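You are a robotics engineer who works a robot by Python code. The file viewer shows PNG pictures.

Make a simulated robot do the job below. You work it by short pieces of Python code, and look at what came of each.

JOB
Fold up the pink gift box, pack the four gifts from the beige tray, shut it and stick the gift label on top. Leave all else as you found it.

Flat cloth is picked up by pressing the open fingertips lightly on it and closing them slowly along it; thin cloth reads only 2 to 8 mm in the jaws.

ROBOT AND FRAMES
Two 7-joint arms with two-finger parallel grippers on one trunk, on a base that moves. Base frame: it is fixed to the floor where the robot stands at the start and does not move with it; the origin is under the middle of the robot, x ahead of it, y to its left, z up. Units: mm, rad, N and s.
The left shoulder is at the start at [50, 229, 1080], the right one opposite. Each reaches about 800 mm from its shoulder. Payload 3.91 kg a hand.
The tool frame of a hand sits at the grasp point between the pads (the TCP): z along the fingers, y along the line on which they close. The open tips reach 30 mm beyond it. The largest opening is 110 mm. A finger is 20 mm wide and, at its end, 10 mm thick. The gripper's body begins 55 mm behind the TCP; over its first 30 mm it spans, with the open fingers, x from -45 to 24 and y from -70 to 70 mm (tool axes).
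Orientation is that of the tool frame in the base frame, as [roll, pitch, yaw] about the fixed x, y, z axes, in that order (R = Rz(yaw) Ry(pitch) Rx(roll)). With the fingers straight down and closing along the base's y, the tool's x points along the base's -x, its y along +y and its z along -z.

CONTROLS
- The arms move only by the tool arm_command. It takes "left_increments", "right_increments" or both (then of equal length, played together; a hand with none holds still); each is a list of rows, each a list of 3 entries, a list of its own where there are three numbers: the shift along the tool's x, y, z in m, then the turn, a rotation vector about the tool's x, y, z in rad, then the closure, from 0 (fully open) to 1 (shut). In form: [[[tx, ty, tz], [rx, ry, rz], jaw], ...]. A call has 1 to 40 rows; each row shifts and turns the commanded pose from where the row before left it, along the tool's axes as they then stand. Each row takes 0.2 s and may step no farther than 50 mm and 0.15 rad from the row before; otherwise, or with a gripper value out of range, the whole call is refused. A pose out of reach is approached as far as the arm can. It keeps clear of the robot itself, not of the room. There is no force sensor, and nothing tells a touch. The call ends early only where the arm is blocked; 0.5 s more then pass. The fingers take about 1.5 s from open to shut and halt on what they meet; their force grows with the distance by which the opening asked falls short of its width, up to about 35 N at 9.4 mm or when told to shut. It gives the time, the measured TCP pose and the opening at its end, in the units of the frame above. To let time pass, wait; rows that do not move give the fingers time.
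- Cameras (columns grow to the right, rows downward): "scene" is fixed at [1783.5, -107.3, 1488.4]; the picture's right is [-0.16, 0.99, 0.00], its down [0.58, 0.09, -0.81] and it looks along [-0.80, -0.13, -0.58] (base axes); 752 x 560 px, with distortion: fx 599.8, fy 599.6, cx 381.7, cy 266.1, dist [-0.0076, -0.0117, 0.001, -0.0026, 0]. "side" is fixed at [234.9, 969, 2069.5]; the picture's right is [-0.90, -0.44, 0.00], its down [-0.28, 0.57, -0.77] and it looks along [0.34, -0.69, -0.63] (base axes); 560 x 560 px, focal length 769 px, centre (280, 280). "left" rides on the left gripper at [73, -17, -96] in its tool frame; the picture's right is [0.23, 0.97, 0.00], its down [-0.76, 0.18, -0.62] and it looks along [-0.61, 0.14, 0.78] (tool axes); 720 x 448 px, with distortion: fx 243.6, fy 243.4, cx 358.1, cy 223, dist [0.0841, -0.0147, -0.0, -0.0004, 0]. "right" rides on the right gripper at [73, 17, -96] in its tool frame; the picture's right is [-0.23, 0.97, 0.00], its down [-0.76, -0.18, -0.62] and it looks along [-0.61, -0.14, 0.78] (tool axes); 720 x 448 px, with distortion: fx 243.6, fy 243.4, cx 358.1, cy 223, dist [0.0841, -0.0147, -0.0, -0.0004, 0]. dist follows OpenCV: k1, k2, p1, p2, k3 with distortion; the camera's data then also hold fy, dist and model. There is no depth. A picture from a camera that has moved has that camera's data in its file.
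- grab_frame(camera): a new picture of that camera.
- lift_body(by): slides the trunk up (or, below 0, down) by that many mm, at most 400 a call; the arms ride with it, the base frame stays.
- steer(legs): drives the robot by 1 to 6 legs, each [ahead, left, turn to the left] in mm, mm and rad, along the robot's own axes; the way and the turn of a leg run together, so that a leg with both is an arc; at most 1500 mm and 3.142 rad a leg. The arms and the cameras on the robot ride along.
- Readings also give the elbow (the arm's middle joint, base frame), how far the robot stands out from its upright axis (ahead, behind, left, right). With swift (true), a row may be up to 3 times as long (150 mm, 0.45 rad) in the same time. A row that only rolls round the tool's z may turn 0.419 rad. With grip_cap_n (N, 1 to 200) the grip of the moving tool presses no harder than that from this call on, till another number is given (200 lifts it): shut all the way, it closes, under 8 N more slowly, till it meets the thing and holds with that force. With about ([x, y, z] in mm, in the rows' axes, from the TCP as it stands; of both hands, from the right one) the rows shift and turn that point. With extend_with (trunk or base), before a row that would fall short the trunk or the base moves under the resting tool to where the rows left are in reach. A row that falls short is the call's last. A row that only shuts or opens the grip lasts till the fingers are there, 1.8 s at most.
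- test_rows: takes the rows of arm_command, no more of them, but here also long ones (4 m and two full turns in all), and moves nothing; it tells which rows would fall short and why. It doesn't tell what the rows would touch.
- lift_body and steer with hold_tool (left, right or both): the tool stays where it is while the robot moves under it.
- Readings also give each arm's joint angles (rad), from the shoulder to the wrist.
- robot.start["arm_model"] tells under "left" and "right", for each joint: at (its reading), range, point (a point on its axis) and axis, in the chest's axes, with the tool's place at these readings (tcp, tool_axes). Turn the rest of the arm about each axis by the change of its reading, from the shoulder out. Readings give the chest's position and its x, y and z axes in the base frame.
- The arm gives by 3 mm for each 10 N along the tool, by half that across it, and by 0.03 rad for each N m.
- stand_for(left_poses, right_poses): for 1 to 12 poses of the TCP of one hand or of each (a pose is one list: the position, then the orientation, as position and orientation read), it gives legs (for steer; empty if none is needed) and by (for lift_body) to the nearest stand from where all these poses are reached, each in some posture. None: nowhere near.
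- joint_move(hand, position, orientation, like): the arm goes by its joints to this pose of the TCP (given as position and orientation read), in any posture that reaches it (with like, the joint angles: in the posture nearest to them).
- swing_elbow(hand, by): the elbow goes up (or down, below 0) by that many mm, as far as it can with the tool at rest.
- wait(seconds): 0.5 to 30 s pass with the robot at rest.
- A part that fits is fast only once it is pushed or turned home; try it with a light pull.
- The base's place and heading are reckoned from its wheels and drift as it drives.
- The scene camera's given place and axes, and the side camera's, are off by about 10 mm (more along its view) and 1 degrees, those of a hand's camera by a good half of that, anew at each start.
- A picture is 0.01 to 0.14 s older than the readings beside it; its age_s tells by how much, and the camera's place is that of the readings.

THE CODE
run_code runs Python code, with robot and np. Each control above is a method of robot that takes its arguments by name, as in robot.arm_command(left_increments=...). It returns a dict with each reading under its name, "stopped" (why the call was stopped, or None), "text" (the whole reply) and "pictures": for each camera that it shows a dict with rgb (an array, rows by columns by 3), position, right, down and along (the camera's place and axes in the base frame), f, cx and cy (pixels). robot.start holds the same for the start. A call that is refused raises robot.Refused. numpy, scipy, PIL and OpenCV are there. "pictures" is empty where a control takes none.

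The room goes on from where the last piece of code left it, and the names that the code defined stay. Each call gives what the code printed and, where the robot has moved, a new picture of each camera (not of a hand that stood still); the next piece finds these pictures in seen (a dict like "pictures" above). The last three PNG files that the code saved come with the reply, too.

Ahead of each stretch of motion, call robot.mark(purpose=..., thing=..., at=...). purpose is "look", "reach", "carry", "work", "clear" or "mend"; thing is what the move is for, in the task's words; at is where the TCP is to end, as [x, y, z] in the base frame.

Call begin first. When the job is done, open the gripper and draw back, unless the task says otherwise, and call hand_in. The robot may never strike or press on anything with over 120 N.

Request:
begin()

```text
The code runs in /workdir/runs/start0.
time: 0.0
left_position: [523.2, 122.2, 1048.2]
left_orientation: [-3.141, -0.001, 3.141]
left_grip_width: 110.1
left_joint angles: [1.752, 0.414, -1.342, 1.302, -1.484, 1.904, -2.22]
left_elbow: [336.0, 335.1, 1136.3]
right_position: [365.7, -248.2, 1080.2]
right_orientation: [-3.141, -0.002, -3.141]
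right_grip_width: 109.9
right_joint angles: [-0.309, 2.358, 0.639, 1.976, -0.812, 1.449, -2.405]
right_elbow: [135.9, -435.3, 1290.4]
trunk travel left (down, up): [-300.0, 203.0]
robot x, y, heading: [4.1, -3.0, -0.002]
stands out: [571.0, 295.0, 405.0, 514.0]
chest position: [-0.4, -0.5, 1079.9]
chest axes: [[1.0, 0.0, 0.0], [0.0, 1.0, 0.0], [0.0, 0.0, 1.0]]
at 0 s; pictures: scene, right, left, side
```

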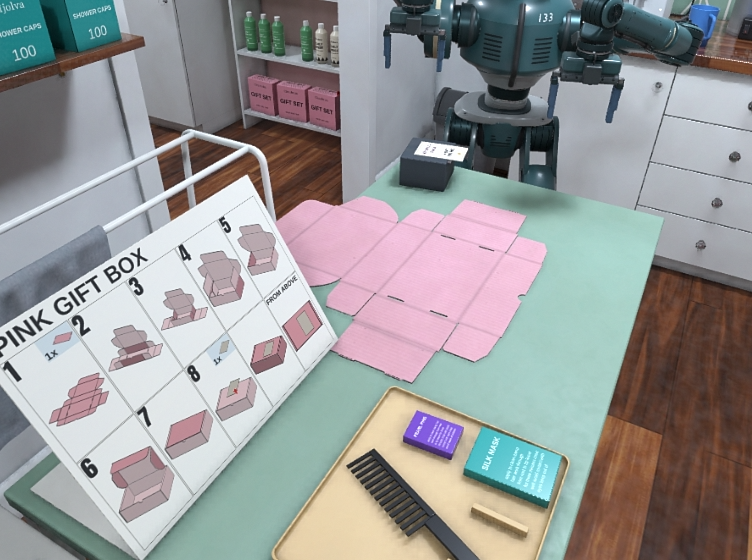

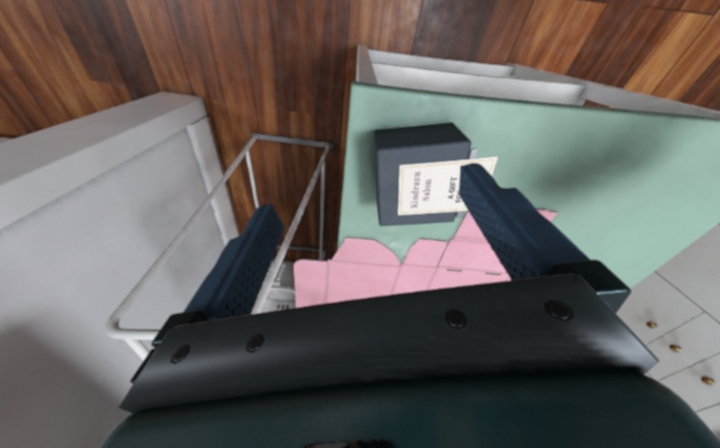

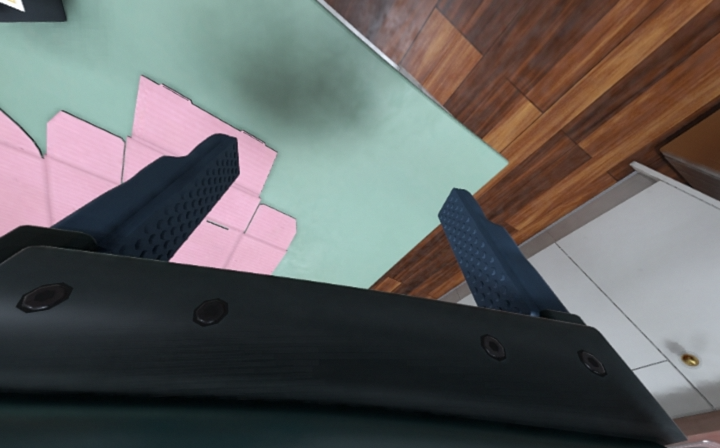

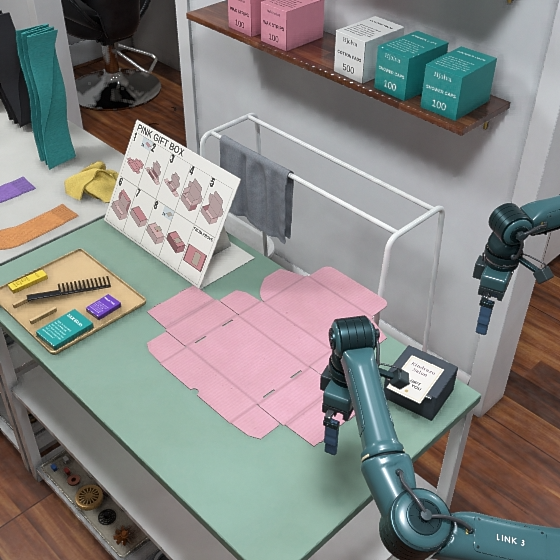

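```python
import numpy as np, cv2, json
from PIL import Image
S=robot.start
print(S.keys())
for k,v in S.items():
    if k not in('pictures','text'): print(k,v)
for c,p in S['pictures'].items():
    print(c,{k:(v if k!='rgb' else v.shape) for k,v in p.items()})
def crop(img,box,scale,name):
    x0,y0,x1,y1=box
    im=Image.fromarray(np.asarray(img).astype(np.uint8)).crop(box).resize((int((x1-x0)*scale),int((y1-y0)*scale)),Image.LANCZOS)
    im.save(name)
sc=S['pictures']['scene']['rgb']
crop(sc,(0,160,350,560),3.4,'a.png')
crop(sc,(260,170,580,400),4.4,'b.png')
crop(S['pictures']['side']['rgb'],(130,240,480,470),4,'c.png')
```

```text
dict_keys(['stopped', 'text', 'time', 'left_position', 'left_orientation', 'left_grip_width', 'left_joint angles', 'left_elbow', 'right_position', 'right_orientation', 'right_grip_width', 'right_joint angles', 'right_elbow', 'trunk travel left (down, up)', 'robot x, y, heading', 'stands out', 'chest position', 'chest axes', 'pictures', 'arm_model'])
stopped None
time 0.0
left_position [523.2, 122.2, 1048.2]
left_orientation [-3.141, -0.001, 3.141]
left_grip_width 110.1
left_joint angles [1.752, 0.414, -1.342, 1.302, -1.484, 1.904, -2.22]
left_elbow [336.0, 335.1, 1136.3]
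right_position [365.7, -248.2, 1080.2]
right_orientation [-3.141, -0.002, -3.141]
right_grip_width 109.9
right_joint angles [-0.309, 2.358, 0.639, 1.976, -0.812, 1.449, -2.405]
right_elbow [135.9, -435.3, 1290.4]
trunk travel left (down, up) [-300.0, 203.0]
robot x, y, heading [4.1, -3.0, -0.002]
stands out [571.0, 295.0, 405.0, 514.0]
chest position [-0.4, -0.5, 1079.9]
chest axes [[1.0, 0.0, 0.0], [0.0, 1.0, 0.0], [0.0, 0.0, 1.0]]
arm_model {'left': {'at': [1.75301, 0.41382, -1.34286, 1.30202, -1.4837, 1.90363, -2.21936], 'range': [[-1.15192, 2.96706], [-0.40143, 2.56563], [-2.56563, 2.56563], [0.03491, 2.51327], [-2.86234, 2.86234], [-2.00713, 2.00713], [-3.00197, 3.00197]], 'point': [[50.0, 164.6, 0.0], [50.0, 229.0, 0.0], [133.7, 266.4, 15.4], [336.0, 335.8, 57.3], [406.4, 276.0, 90.3], [522.9, 122.4, 156.9], [522.9, 122.4, 101.9]], 'axis': [[0.0, -1.0, 0.0], [-0.1811, 0.0, 0.9835], [-0.9004, -0.4021, -0.1658], [0.2658, -0.2069, -0.9416], [-0.5711, 0.7531, -0.3267], [0.7969, 0.6041, -0.0003], [0.0002, 0.0001, 1.0]], 'slides': [False, False, False, False, False, False, False], 'tcp': [522.8, 122.4, -33.1], 'tool_axes': [[-1.0, -0.0001, 0.0002], [-0.0001, 1.0, -0.0001], [-0.0002, -0.0001, -1.0]]}, 'right': {'at': [-0.30857, 2.35811, 0.63966, 1.97659, -0.81228, 1.4488, -2.40489], 'range': [[-1.15192, 2.96706], [-0.40143, 2.56563], [-2.56563, 2.56563], [0.03491, 2.51327], [-2.86234, 2.86234], [-2.00713, 2.00713], [-3.00197, 3.00197]], 'point': [[50.0, -164.6, 0.0], [50.0, -229.0, 0.0], [70.0, -294.6, 62.8], [134.6, -439.3, 212.4], [216.1, -384.9, 214.4], [366.0, -248.8, 189.6], [366.0, -248.8, 134.6]], 'axis': [[0.0, -1.0, 0.0], [-0.9528, 0.0, 0.3037], [0.2152, -0.7057, 0.675], [-0.3967, 0.5684, 0.7208], [0.735, 0.6671, -0.1216], [-0.6721, 0.7405, 0.0004], [-0.0002, 0.0004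, -1.0]], 'slides': [False, False, False, False, False, False, False], 'tcp': [366.0, -248.7, -0.4], 'tool_axes': [[-1.0, -0.0004, 0.0002], [-0.0004, 1.0, 0.0004], [-0.0002, 0.0004, -1.0]]}}
scene {'position': array([1783.5, -107.3, 1488.4]), 'right': array([-0.1579,  0.9875,  0.    ]), 'down': array([ 0.5762,  0.0921, -0.8121]), 'along': array([-0.8019, -0.1283, -0.5835]), 'f': 599.8, 'cx': 381.7, 'cy': 266.1, 'fy': 599.6, 'dist': array([-0.0076, -0.0117,  0.001 , -0.0026,  0.    ]), 'model': 'radial', 'age_s': 0.104, 'rgb': (560, 752, 3)}
right {'position': array([ 293.9, -231.8, 1174.7]), 'right': array([2.257e-01, 9.742e-01, 3.000e-04]), 'down': array([ 0.7624, -0.1768,  0.6225]), 'along': array([ 0.6065, -0.1402, -0.7826]), 'f': 243.6, 'cx': 358.1, 'cy': 223.0, 'fy': 243.4, 'dist': array([ 0.0841, -0.0147, -0.    , -0.0004,  0.    ]), 'model': 'radial', 'age_s': 0.11, 'rgb': (448, 720, 3)}
left {'position': array([ 449.8,  106. , 1142. ]), 'right': array([-2.286e-01,  9.735e-01,  1.000e-04]), 'down': array([0.7616, 0.1788, 0.6228]), 'along': array([ 0.6063,  0.1425, -0.7823]), 'f': 243.6, 'cx': 358.1, 'cy': 223.0, 'fy': 243.4, 'dist': array([ 0.0841, -0.0147, -0.    , -0.0004,  0.    ]), 'model': 'radial', 'age_s': 0.094, 'rgb': (448, 720, 3)}
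side {'position': array([ 234.9,  969. , 2069.5]), 'right': array([-0.8971, -0.4419,  0.    ]), 'down': array([-0.2799,  0.5682, -0.7738]), 'along': array([ 0.342 , -0.6942, -0.6334]), 'f': 769.3, 'cx': 280.0, 'cy': 280.0, 'age_s': 0.101, 'rgb': (560, 560, 3)}
at 0 s; pictures: a.png, b.png, c.png
```

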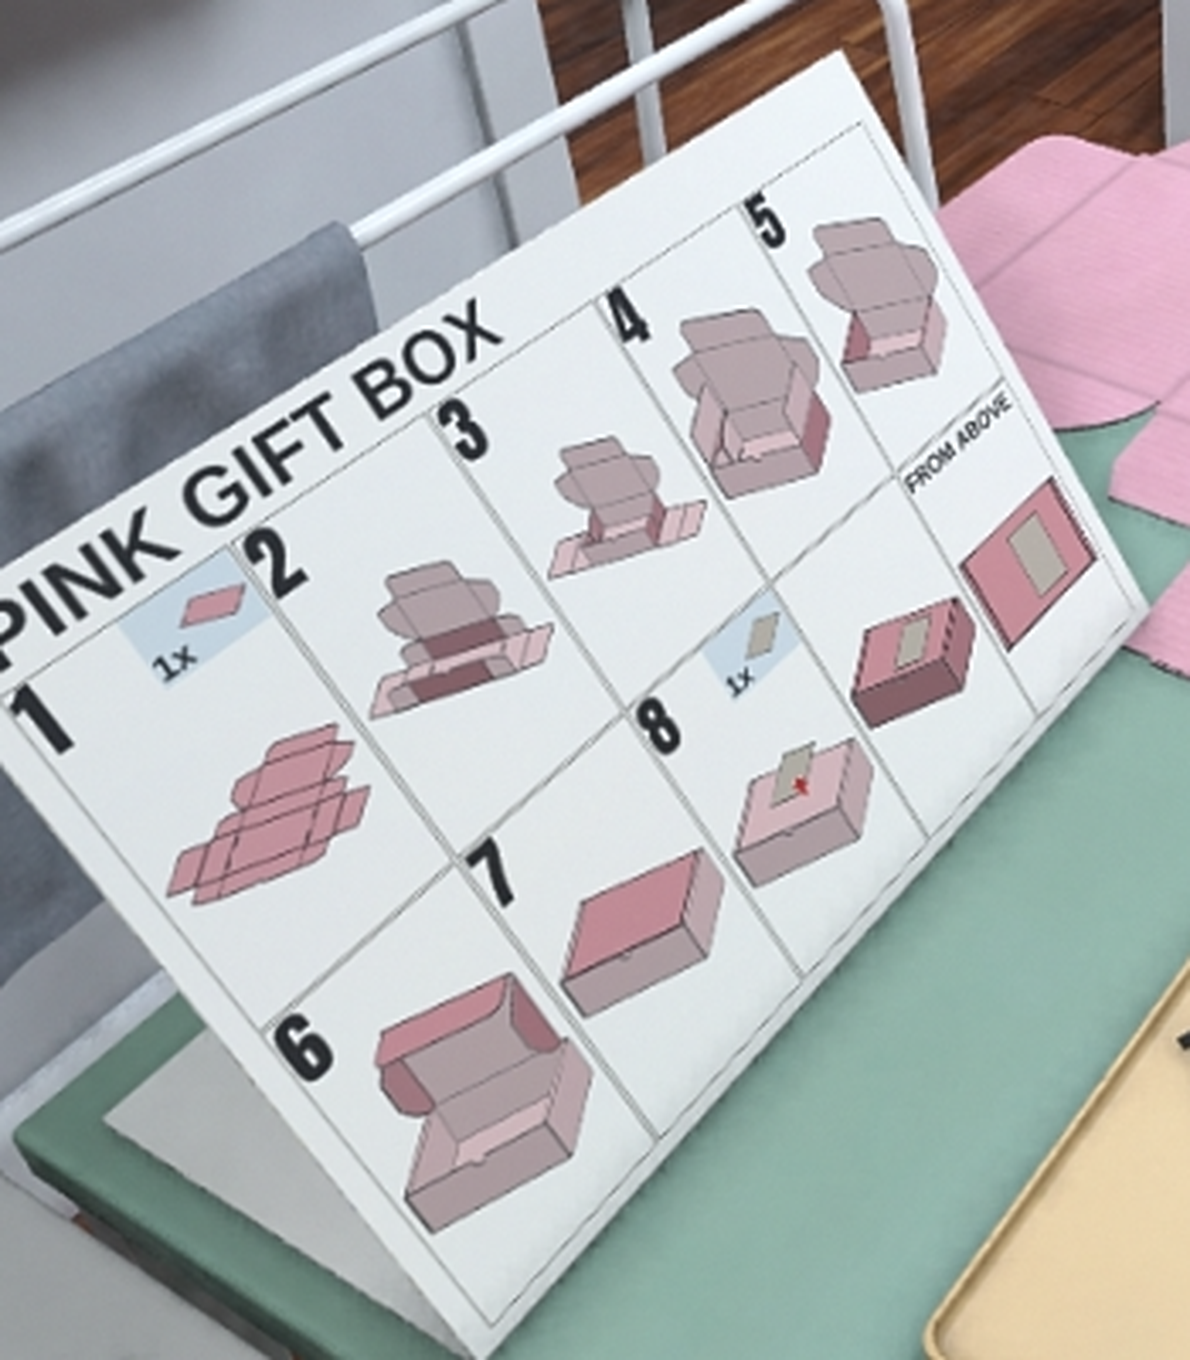

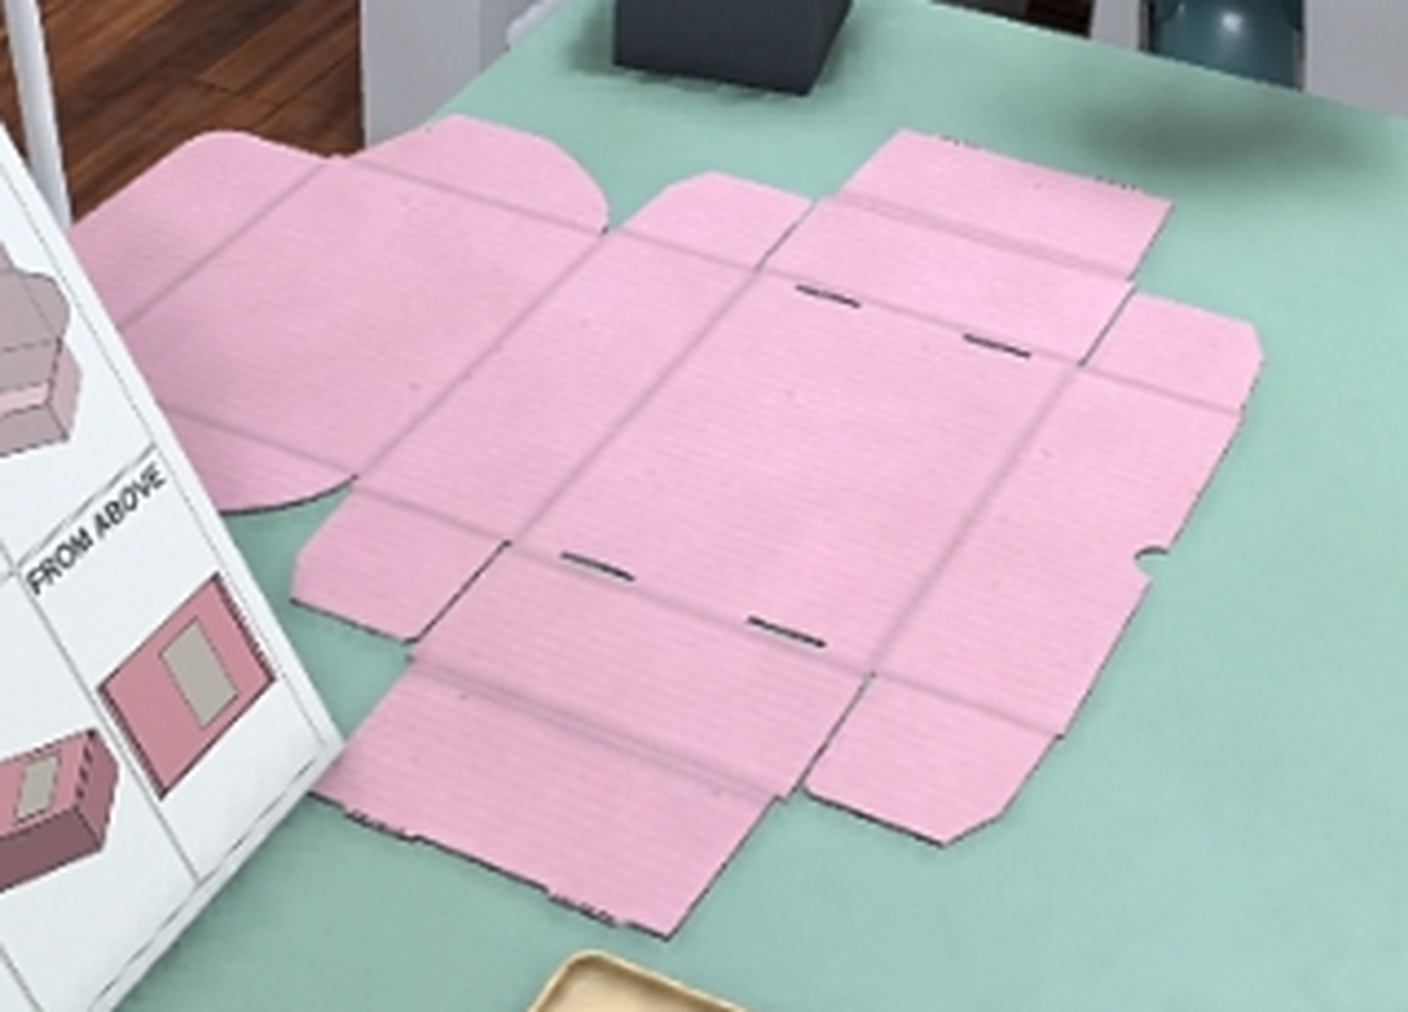

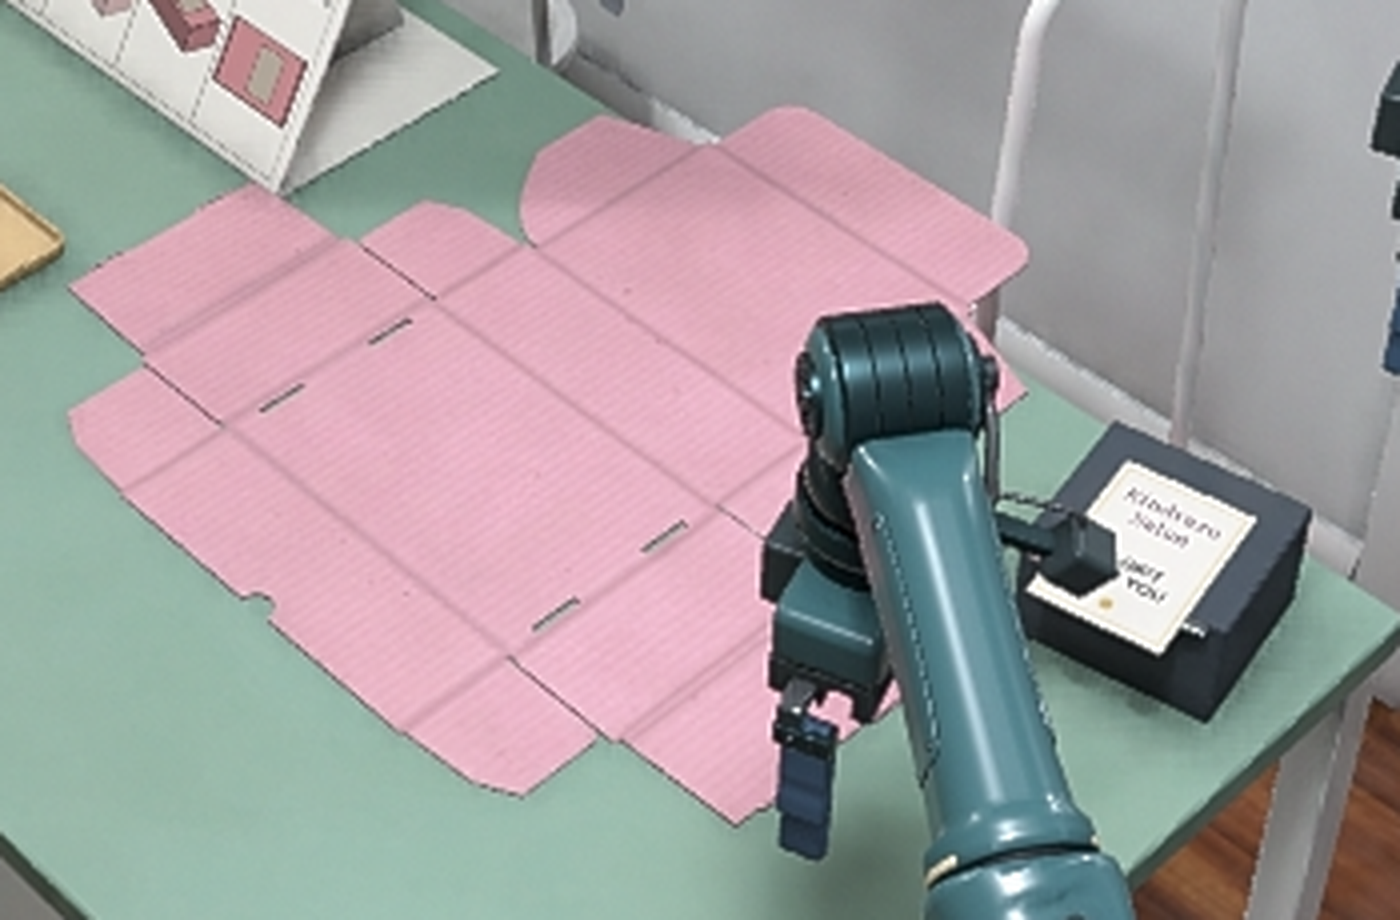

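```python
from scipy.spatial.transform import Rotation as Rot
from scipy.optimize import least_squares
def camK(p):
    return np.array([[p['f'],0,p['cx']],[0,p.get('fy',p['f']),p['cy']],[0,0,1.]]), np.array(p.get('dist',np.zeros(5)),float)
def camR(p):
    R=np.array([p['right'],p['down'],p['along']],float)
    U,_,Vt=np.linalg.svd(R); return U@Vt
def proj(p,X):
    X=np.atleast_2d(np.array(X,float)); K,d=camK(p); R=camR(p)
    Xc=(X-np.array(p['position']))@R.T
    x=Xc[:,0]/Xc[:,2]; y=Xc[:,1]/Xc[:,2]; r2=x*x+y*y
    k=1+d[0]*r2+d[1]*r2*r2+d[4]*r2**3
    xd=x*k+2*d[2]*x*y+d[3]*(r2+2*x*x); yd=y*k+d[2]*(r2+2*y*y)+2*d[3]*x*y
    return np.c_[K[0,0]*xd+K[0,2],K[1,1]*yd+K[1,2]]
def ray(p,uv):
    K,d=camK(p)
    n=cv2.undistortPointsIter(np.array([[uv]],float),K,d,None,None,(cv2.TERM_CRITERIA_COUNT|cv2.TERM_CRITERIA_EPS,100,1e-9))[0,0]
    v=camR(p).T@np.array([n[0],n[1],1.]); return np.array(p['position'],float),v/np.linalg.norm(v)
def onz(p,uv,z):
    o,v=ray(p,uv); return o+v*(z-o[2])/v[2]
def tri(obs):
    A=np.zeros((3,3));b=np.zeros(3)
    rs=[ray(p,uv) for p,uv in obs]
    for o,v in rs:
        M=np.eye(3)-np.outer(v,v);A+=M;b+=M@o
    X=np.linalg.solve(A,b)
    return X,[round(float(np.linalg.norm(np.cross(X-o,v))),1) for o,v in rs]
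P0=S['pictures']
np.set_printoptions(precision=1,suppress=True,linewidth=160)
def sb(u,v): return (260+u/4.4-0.5,170+v/4.4-0.5)
def sc_(u,v): return (130+u/4-0.5,240+v/4-0.5)
pts={'base_far_front':(sb(873,675),sc_(222,425)),'base_far_back':(sb(508,542),sc_(436,298)),
'base_near_front':(sb(1082,365),sc_(510,657)),'base_near_back':(sb(758,270),sc_(718,506)),
'far_inner_front':(sb(668,937),sc_(68,288)),'front_far':(sb(1062,738),sc_(120,493)),'front_near':(sb(1241,410),sc_(402,732)),
'near_inner_front':(sb(1172,203),sc_(736,826)),'lid_far_back':(sb(357,477),sc_(530,244))}
for k,(a,b) in pts.items():
    print(k,*tri([(P0['scene'],a),(P0['side'],b)]))
crop(P0['side']['rgb'],(0,230,170,370),7,'a.png')
crop(P0['scene']['rgb'],(260,370,590,560),4,'b.png')
crop(P0['side']['rgb'],(90,110,260,300),6,'c.png')
```

```text
base_far_front [1004.   -97.4  813.9] [4.6, 4.6]
base_far_back [ 945.6 -250.3  814.4] [4.7, 4.7]
base_near_front [771.8 -15.5 810.8] [4.6, 4.6]
base_near_back [ 718.  -167.8  812.2] [5.0, 5.0]
far_inner_front [1152.4 -159.   813.9] [5.1, 5.1]
front_far [1027.3  -25.   812.8] [4.6, 4.6]
front_near [798.   55.  811.2] [5.9, 5.9]
near_inner_front [615.9  31.3 807.9] [5.6, 5.6]
lid_far_back [ 916.  -319.4  816.9] [5.6, 5.6]
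at 0 s; pictures: a.png, b.png, c.png
```

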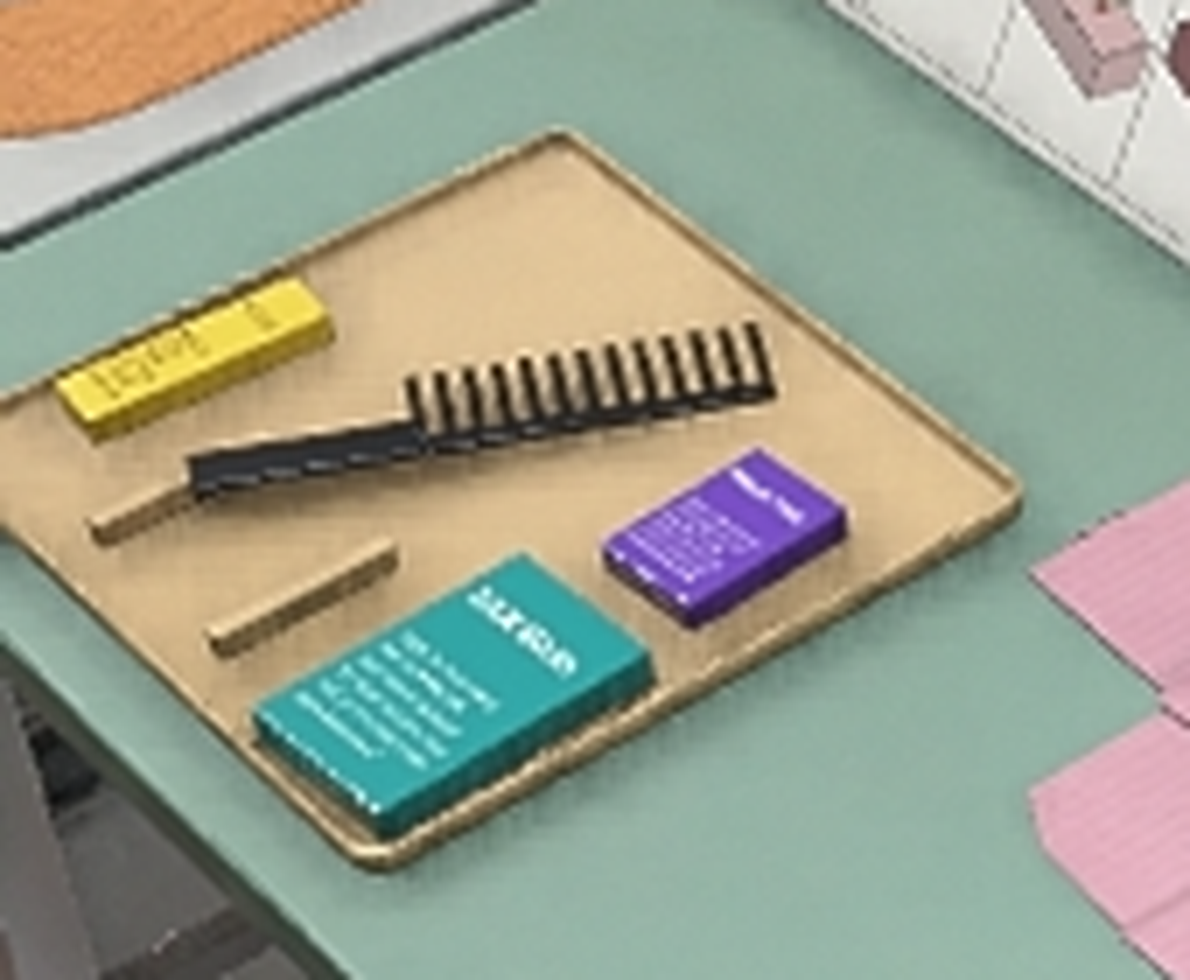

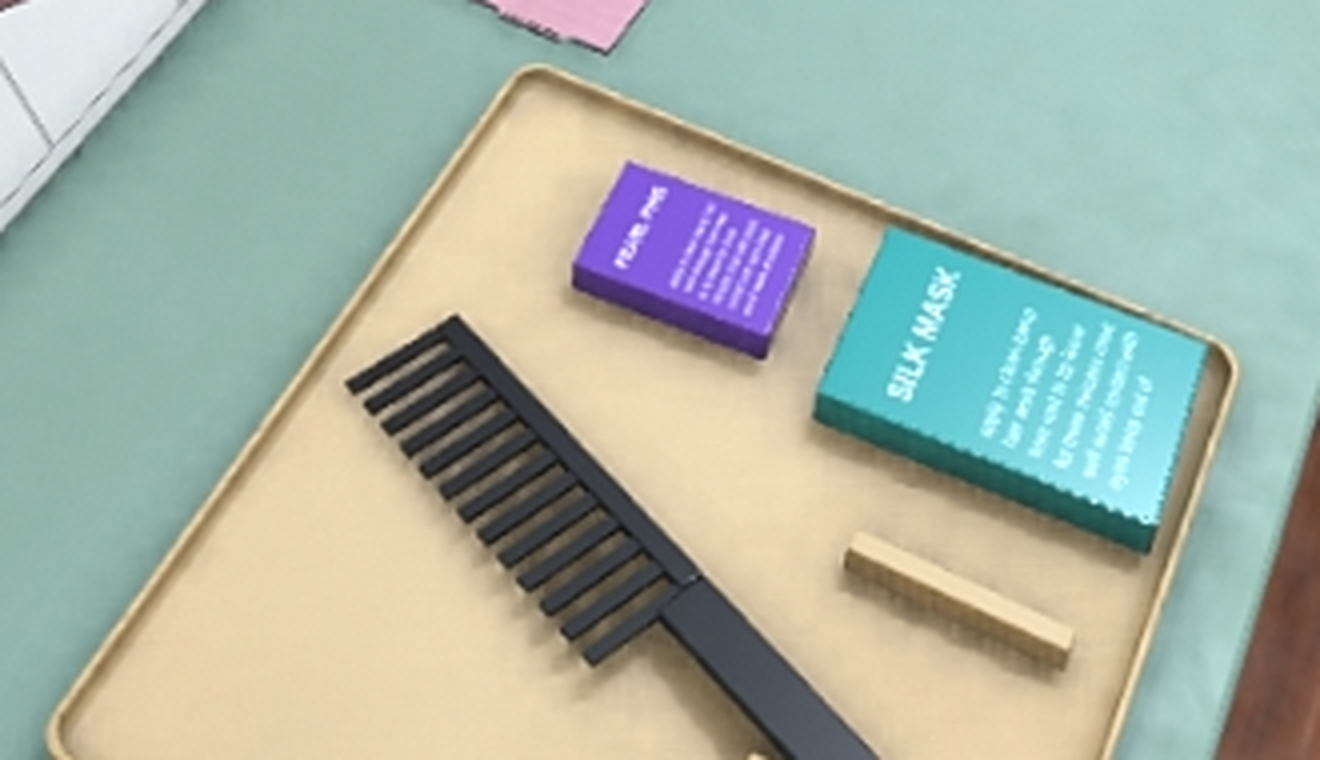

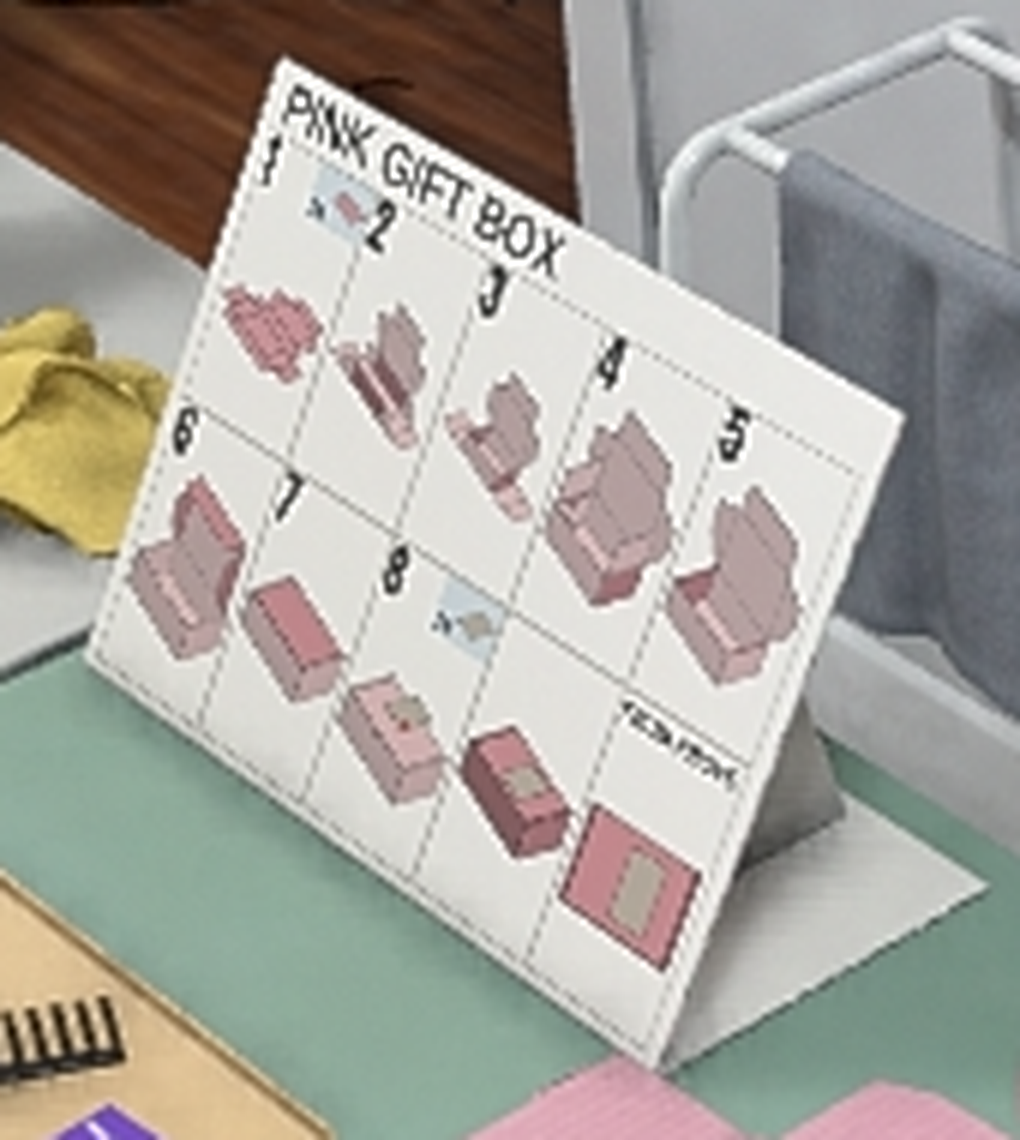

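```python
def sa(u,v): return (u/3.4-0.5,160+v/3.4-0.5)
# average several frames for less grain
def avg(cam,n=8):
    fr=[robot.grab_frame(camera=cam) for _ in range(n)]
    ps=[f['pictures'][cam] for f in fr]
    p=dict(ps[0]); p['rgb']=np.mean([q['rgb'].astype(float) for q in ps],0).round().astype(np.uint8); return p
A={c:avg(c) for c in ['scene','side','left','right']}
src=np.float32([sa(865,122),sa(1135,608),sa(493,1325),sa(0,695)])
dst=np.float32([[1500,100],[1500,950],[50,950],[50,100]])
H=cv2.getPerspectiveTransform(src,dst)
Image.fromarray(cv2.warpPerspective(A['scene']['rgb'],H,(1550,1000),flags=cv2.INTER_CUBIC)).save('a.png')
crop(A['right']['rgb'],(260,60,620,330),4,'b.png')
crop(A['left']['rgb'],(0,0,540,300),2.7,'c.png')
print(robot.grab_frame(camera='side')['text'])
```

```text
taken
at 0 s; pictures: a.png, b.png, c.png
```

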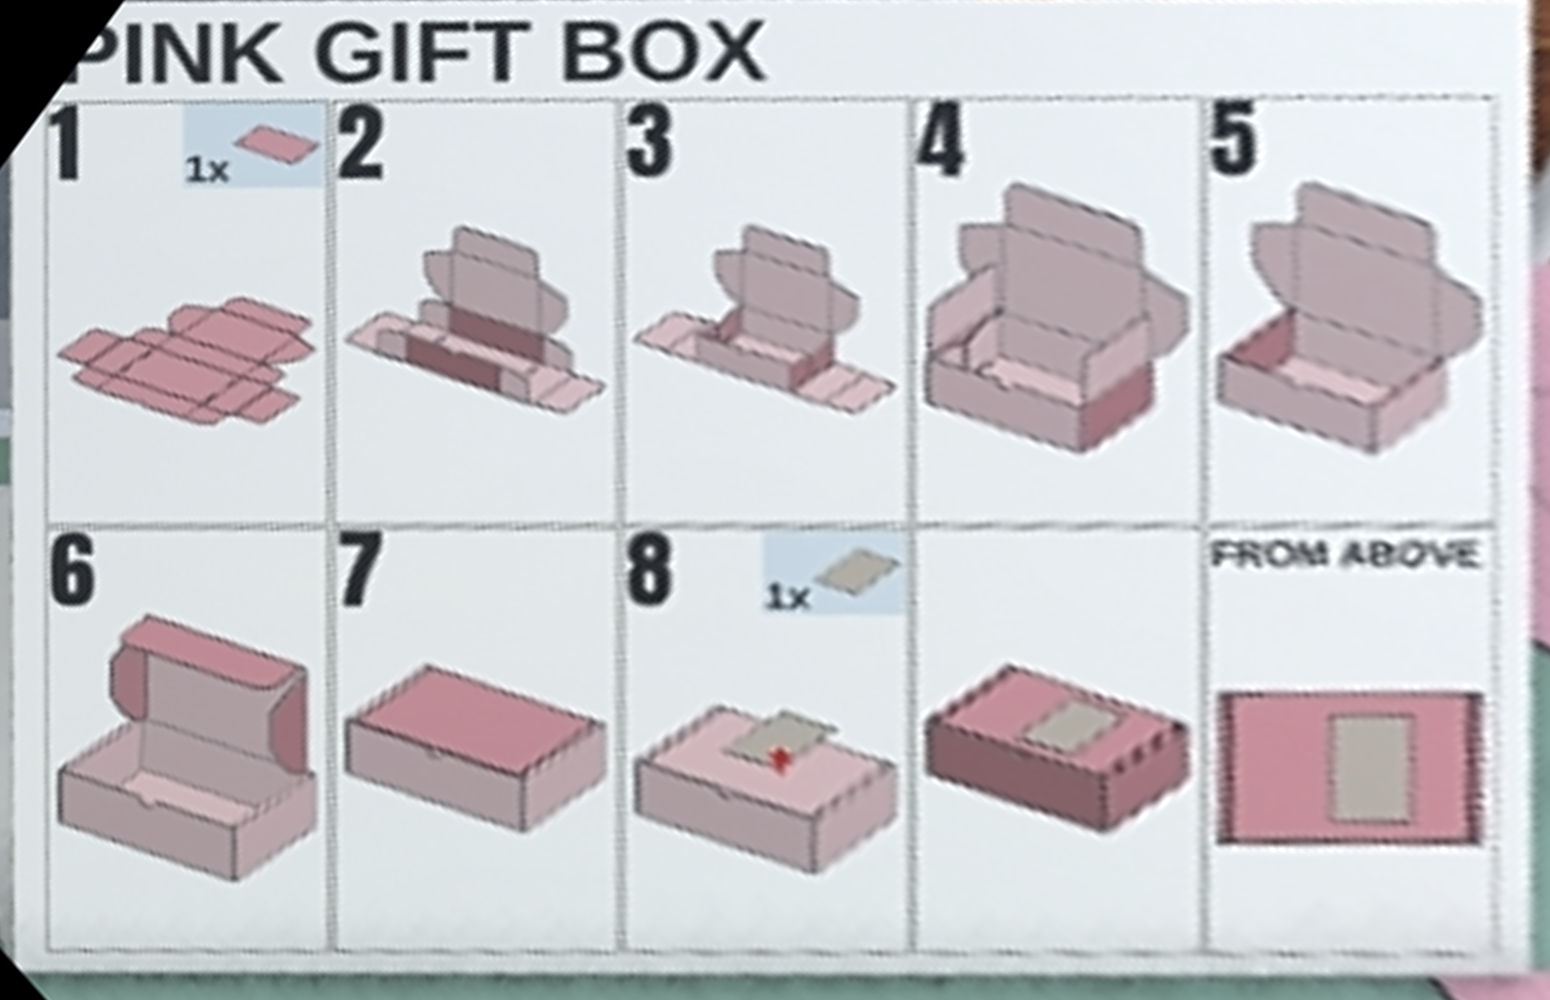

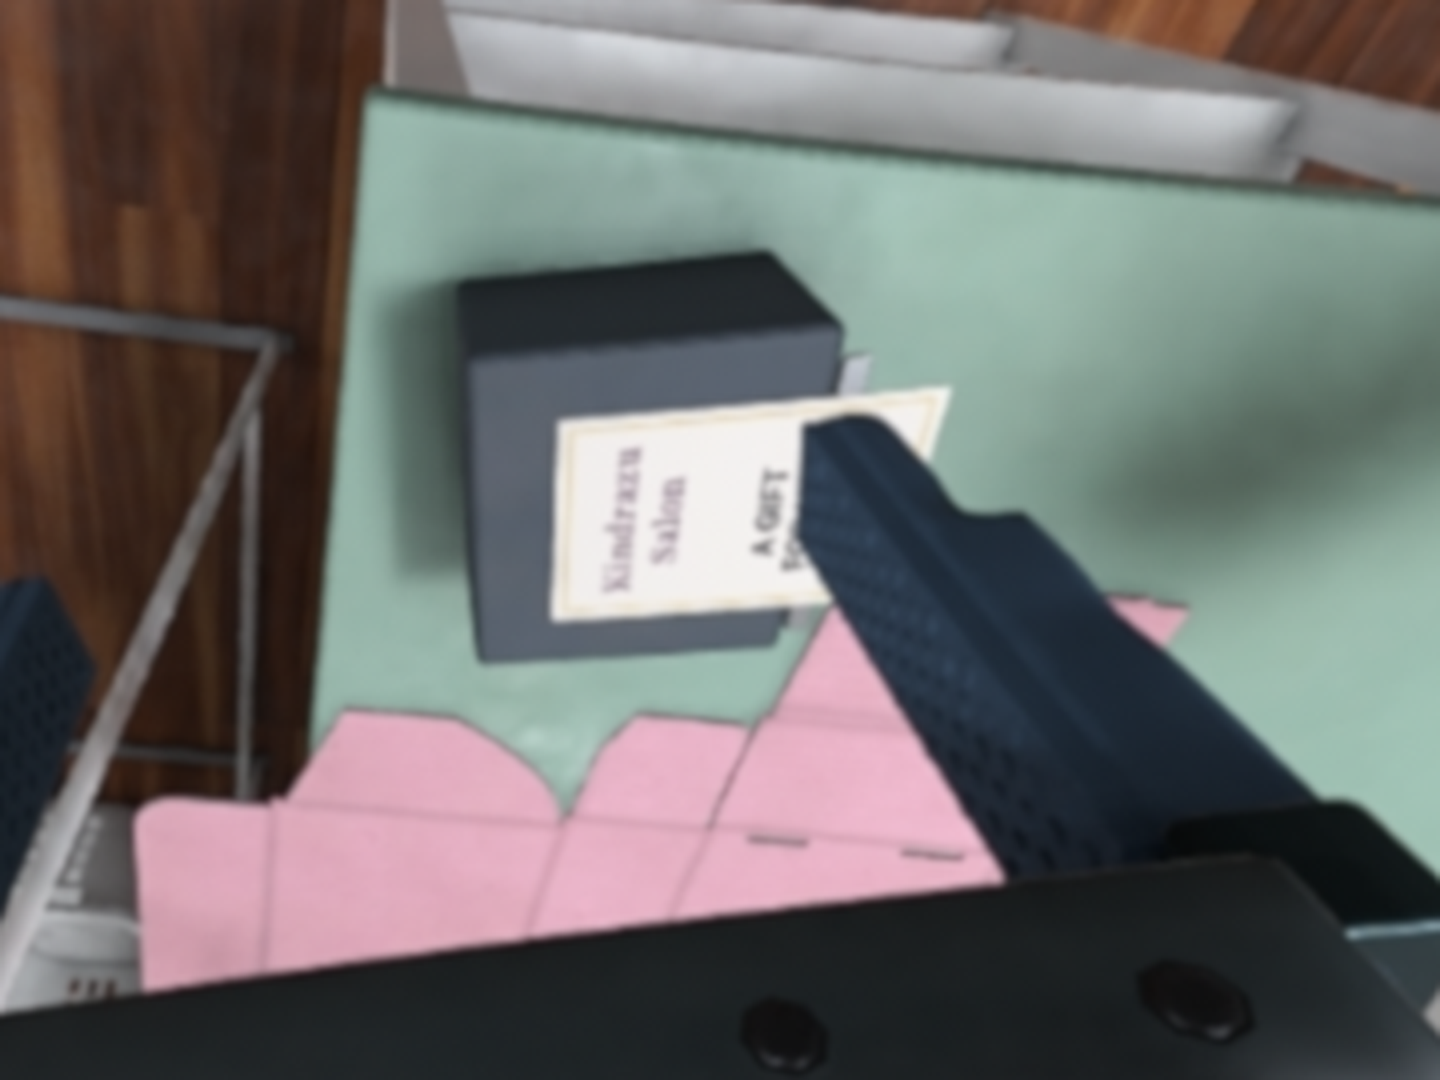

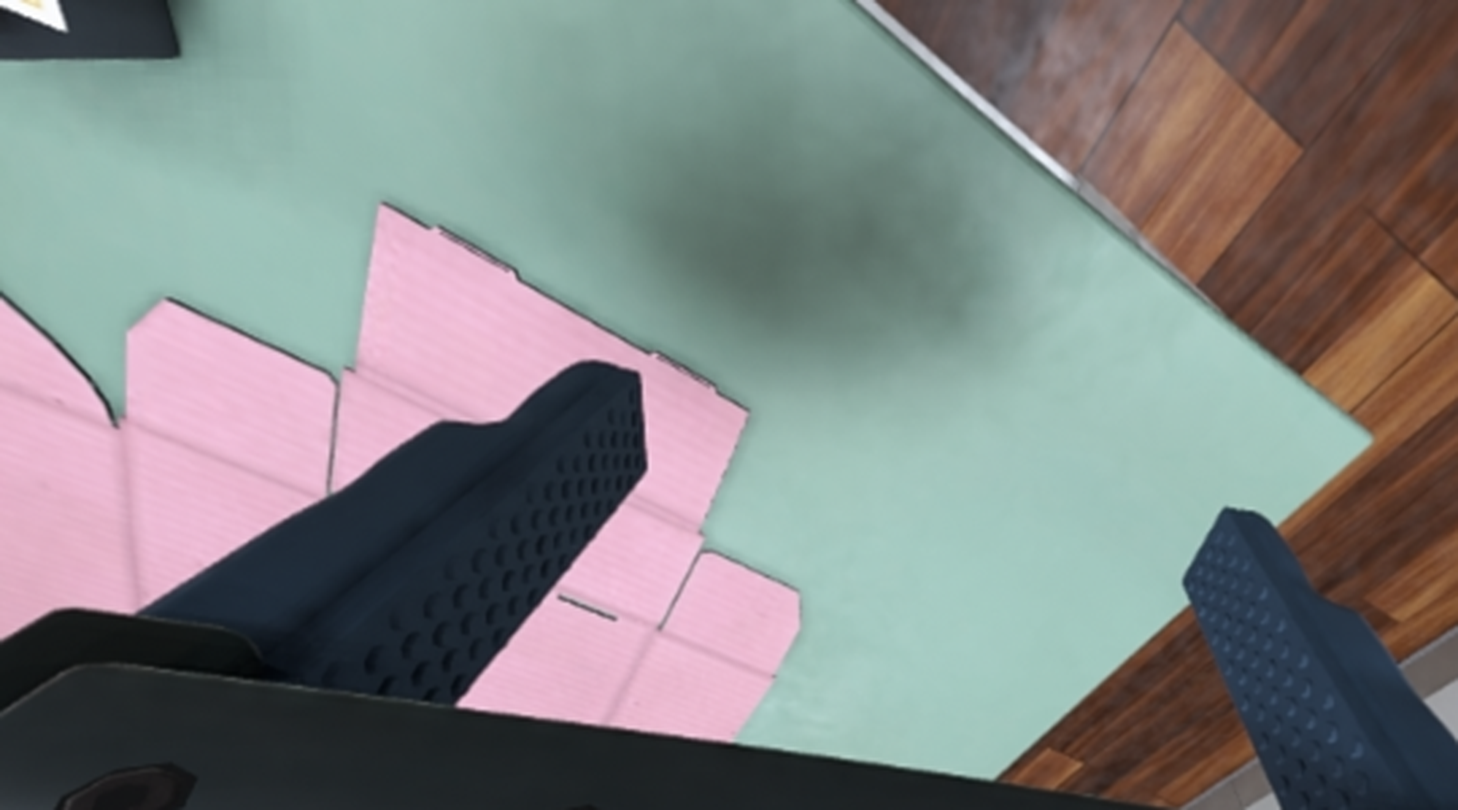

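```python
def sr(u,v): return (260+u/4-0.5,60+v/4-0.5)
def sl(u,v): return (u/2.7-0.5,v/2.7-0.5)
obs={ # on blank plane
'BFF':dict(scene=sb(873,675),side=sc_(222,425)),
'BFB':dict(scene=sb(508,542),side=sc_(436,298)),
'BNF':dict(scene=sb(1082,365),side=sc_(510,657),left=sl(660,630)),
'BNB':dict(scene=sb(758,270),side=sc_(718,506),left=sl(329,497),right=sr(711,830)),
'FIF':dict(scene=sb(668,935),side=sc_(68,288)),
'FF':dict(scene=sb(1062,737),side=sc_(120,493)),
'FN':dict(scene=sb(1241,410),side=sc_(402,732),left=sl(775,677)),
'NIF':dict(scene=sb(1172,203),side=sc_(736,824),left=sl(750,412),right=sr(1189,607)),
'NIB':dict(scene=sb(901,128),left=sl(383,204)),
'LFB':dict(scene=sb(357,477),side=sc_(530,244)),
'LNB':dict(scene=sb(606,232),left=sl(118,428),right=sr(564,821)),
'S1':dict(scene=sb(828,296),side=sc_(664,537),right=sr(778,841)),
'S2':dict(scene=sb(997,346),side=sc_(556,615),right=sr(932,855),left=sl(587,608)),
'S3':dict(scene=sb(598,566),side=sc_(391,332)),
'S4':dict(scene=sb(786,632),side=sc_(281,398)),
'DN':dict(scene=sb(459,115),side=sc_(1028,392),right=sr(343,712)),
'ENB':dict(scene=sb(712,171),left=sl(167,300),right=sr(638,715)),
'ENF':dict(scene=sb(1254,323),side=sc_(522,795),left=sl(798,592)),
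}
free={'lab1':dict(side=sc_(1127,461),right=sr(553,620),scene=(414.3,153.8)),
'lab2':dict(side=sc_(1257,515),right=sr(559,421),scene=(421,140.3)),
'lab3':dict(side=sc_(1161,654),right=sr(951,386),scene=(468,148)),
'lab4':dict(side=sc_(1026,591),left=sl(68,32),scene=(462.7,161.3)),
'tabNL':dict(scene=(663,217),left=sl(1374,437)),
'tabNR':dict(side=(480.5,394),right=sr(370,97)),
'board':dict(scene=sa(839,50),side=(90+905/6-.5,110+415/6-.5)),
}
def adj(p,d):
    q=dict(p); R=Rot.from_rotvec(d[3:]).as_matrix()
    q['position']=np.array(p['position'])+d[:3]
    Rc=camR(p)
    for i,k in enumerate(['right','down','along']): q[k]=R@Rc[i]
    return q
cams=['scene','side','left','right']
sig={'scene':(10,.012),'side':(10,.012),'left':(4,.007),'right':(4,.007)}
names=list(obs); fn=list(free)
x0=np.r_[np.zeros(24),812,np.concatenate([tri([(P0[c],uv) for c,uv in obs[n].items()])[0][:2] for n in names]),np.concatenate([tri([(P0[c],uv) for c,uv in free[n].items()])[0] for n in fn])]
def res(x):
    C={c:adj(P0[c],x[6*i:6*i+6]) for i,c in enumerate(cams)}
    r=[]
    for i,c in enumerate(cams): r+=list(x[6*i:6*i+3]/sig[c][0])+list(x[6*i+3:6*i+6]/sig[c][1])
    for j,n in enumerate(names):
        X=[x[25+2*j],x[26+2*j],x[24]]
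        for c,uv in obs[n].items(): r+=list((proj(C[c],X)[0]-uv)/0.5)
    o=25+2*len(names)
    for j,n in enumerate(fn):
        for c,uv in free[n].items(): r+=list((proj(C[c],x[o+3*j:o+3*j+3])[0]-uv)/0.7)
    return np.array(r)
sol=least_squares(res,x0,loss='soft_l1',x_scale='jac'); x=sol.x
print('rms',np.sqrt(np.mean(sol.fun**2)),'z',x[24])
cov=np.linalg.inv(sol.jac.T@sol.jac); print('sd z',np.sqrt(cov[24,24]))
for i,c in enumerate(cams): print(c,x[6*i:6*i+3],np.degrees(x[6*i+3:6*i+6]))
PT={n:np.array([x[25+2*j],x[26+2*j],x[24]]) for j,n in enumerate(names)}
o=25+2*len(names)
PT.update({n:x[o+3*j:o+3*j+3] for j,n in enumerate(fn)})
for n in PT: print(n,PT[n])
C0={c:adj(A[c],x[6*i:6*i+6]) for i,c in enumerate(cams)}
ZT=x[24]
def ortho(p,org,ex,ey,xr,yr,s,z):
    xs=np.arange(xr[0],xr[1],1/s); ys=np.arange(yr[1],yr[0],-1/s)
    X,Y=np.meshgrid(xs,ys)
    W=np.array(org)[None,:]*[1,1,0]+X.reshape(-1,1)*np.array(ex)+Y.reshape(-1,1)*np.array(ey)+[0,0,z]
    uv=proj(p,W).astype(np.float32)
    beh=((W-p['position'])@np.array(p['along']))<1
    uv[beh]=-1
    return cv2.remap(p['rgb'],uv[:,0].reshape(X.shape),uv[:,1].reshape(X.shape),cv2.INTER_CUBIC)
def grid(im,xr,yr,s,step,col=(0,0,255)):
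    im=np.ascontiguousarray(im); ov=im.copy()
    for gx in np.arange(np.ceil(xr[0]/step)*step,xr[1],step):
        u=int(round((gx-xr[0])*s)); cv2.line(ov,(u,0),(u,im.shape[0]),col,1); cv2.putText(im,str(int(gx)),(u+2,12),0,.4,col,1); cv2.putText(ov,str(int(gx)),(u+2,12),0,.4,col,1)
    for gy in np.arange(np.ceil(yr[0]/step)*step,yr[1],step):
        v=int(round((yr[1]-gy)*s)); cv2.line(ov,(0,v),(im.shape[1],v),col,1); cv2.putText(im,str(int(gy)),(2,v-2),0,.4,col,1); cv2.putText(ov,str(int(gy)),(2,v-2),0,.4,col,1)
    return cv2.addWeighted(im,.65,ov,.35,0)
ctr=(PT['BFF']+PT['BFB']+PT['BNF']+PT['BNB'])/4
ex=(PT['BNF']+PT['BNB']-PT['BFF']-PT['BFB']); print('len',np.linalg.norm(ex)/2); ex/=np.linalg.norm(ex); ey=np.cross([0,0,1],ex)
print(ctr,np.round(ex,4).tolist(),np.degrees(np.arctan2(ex[1],ex[0])))
xr=(-850,550);yr=(-480,480)
Image.fromarray(grid(ortho(C0['scene'],ctr,ex,ey,xr,yr,1.1,ZT),xr,yr,1.1,100)).save('a.png')
Image.fromarray(grid(ortho(C0['side'],ctr,ex,ey,xr,yr,1.1,ZT),xr,yr,1.1,100)).save('b.png')
```

```text
rms 0.5579150787173625 z 826.7532327874076
sd z 4.773228547189914
scene [-5.7 -4.1  3.3] [ 1.   0.3 -0.3]
side [ 1.1 -7.6  5. ] [-0.1  0.2  0.1]
left [10.1  3.3 -4.1] [0.3 0.  0.6]
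right [-4.9 -1.   1.8] [0.1 0.1 0. ]
BFF [995.7 -90.9 826.8]
BFB [ 938.  -242.7  826.8]
BNF [764.8  -8.1 826.8]
BNB [ 710.7 -159.9  826.8]
FIF [1143.6 -152.9  826.8]
FF [1018.6  -18.8  826.8]
FN [790.4  61.6 826.8]
NIF [610.4  38.8 826.8]
NIB [561.4 -97.5 826.8]
LFB [ 908.2 -311.9  826.8]
LNB [ 691.5 -234.4  826.8]
S1 [ 728.6 -125.1  826.8]
S2 [756.5 -47.1 826.8]
S3 [ 947.4 -204.2  826.8]
S4 [ 976.4 -125.8  826.8]
DN [ 588.  -326.4  826.8]
ENB [ 622.7 -189.2  826.8]
ENF [715.8  70.8 826.8]
lab1 [ 500.7 -223.8  899.5]
lab2 [ 425.4 -213.5  901.6]
lab3 [ 442.4 -101.5  898.9]
lab4 [ 516.8 -111.6  899.7]
tabNL [552.8 342.4 822.7]
tabNR [ 343.4 -252.8  823.5]
board [1021.9 -422.6 1086.9]
len 243.5557150596111
[ 852.3 -125.4  826.8] [-0.9405, 0.3397, 0.0] 160.14292321462622
at 0 s; pictures: a.png, b.png
```

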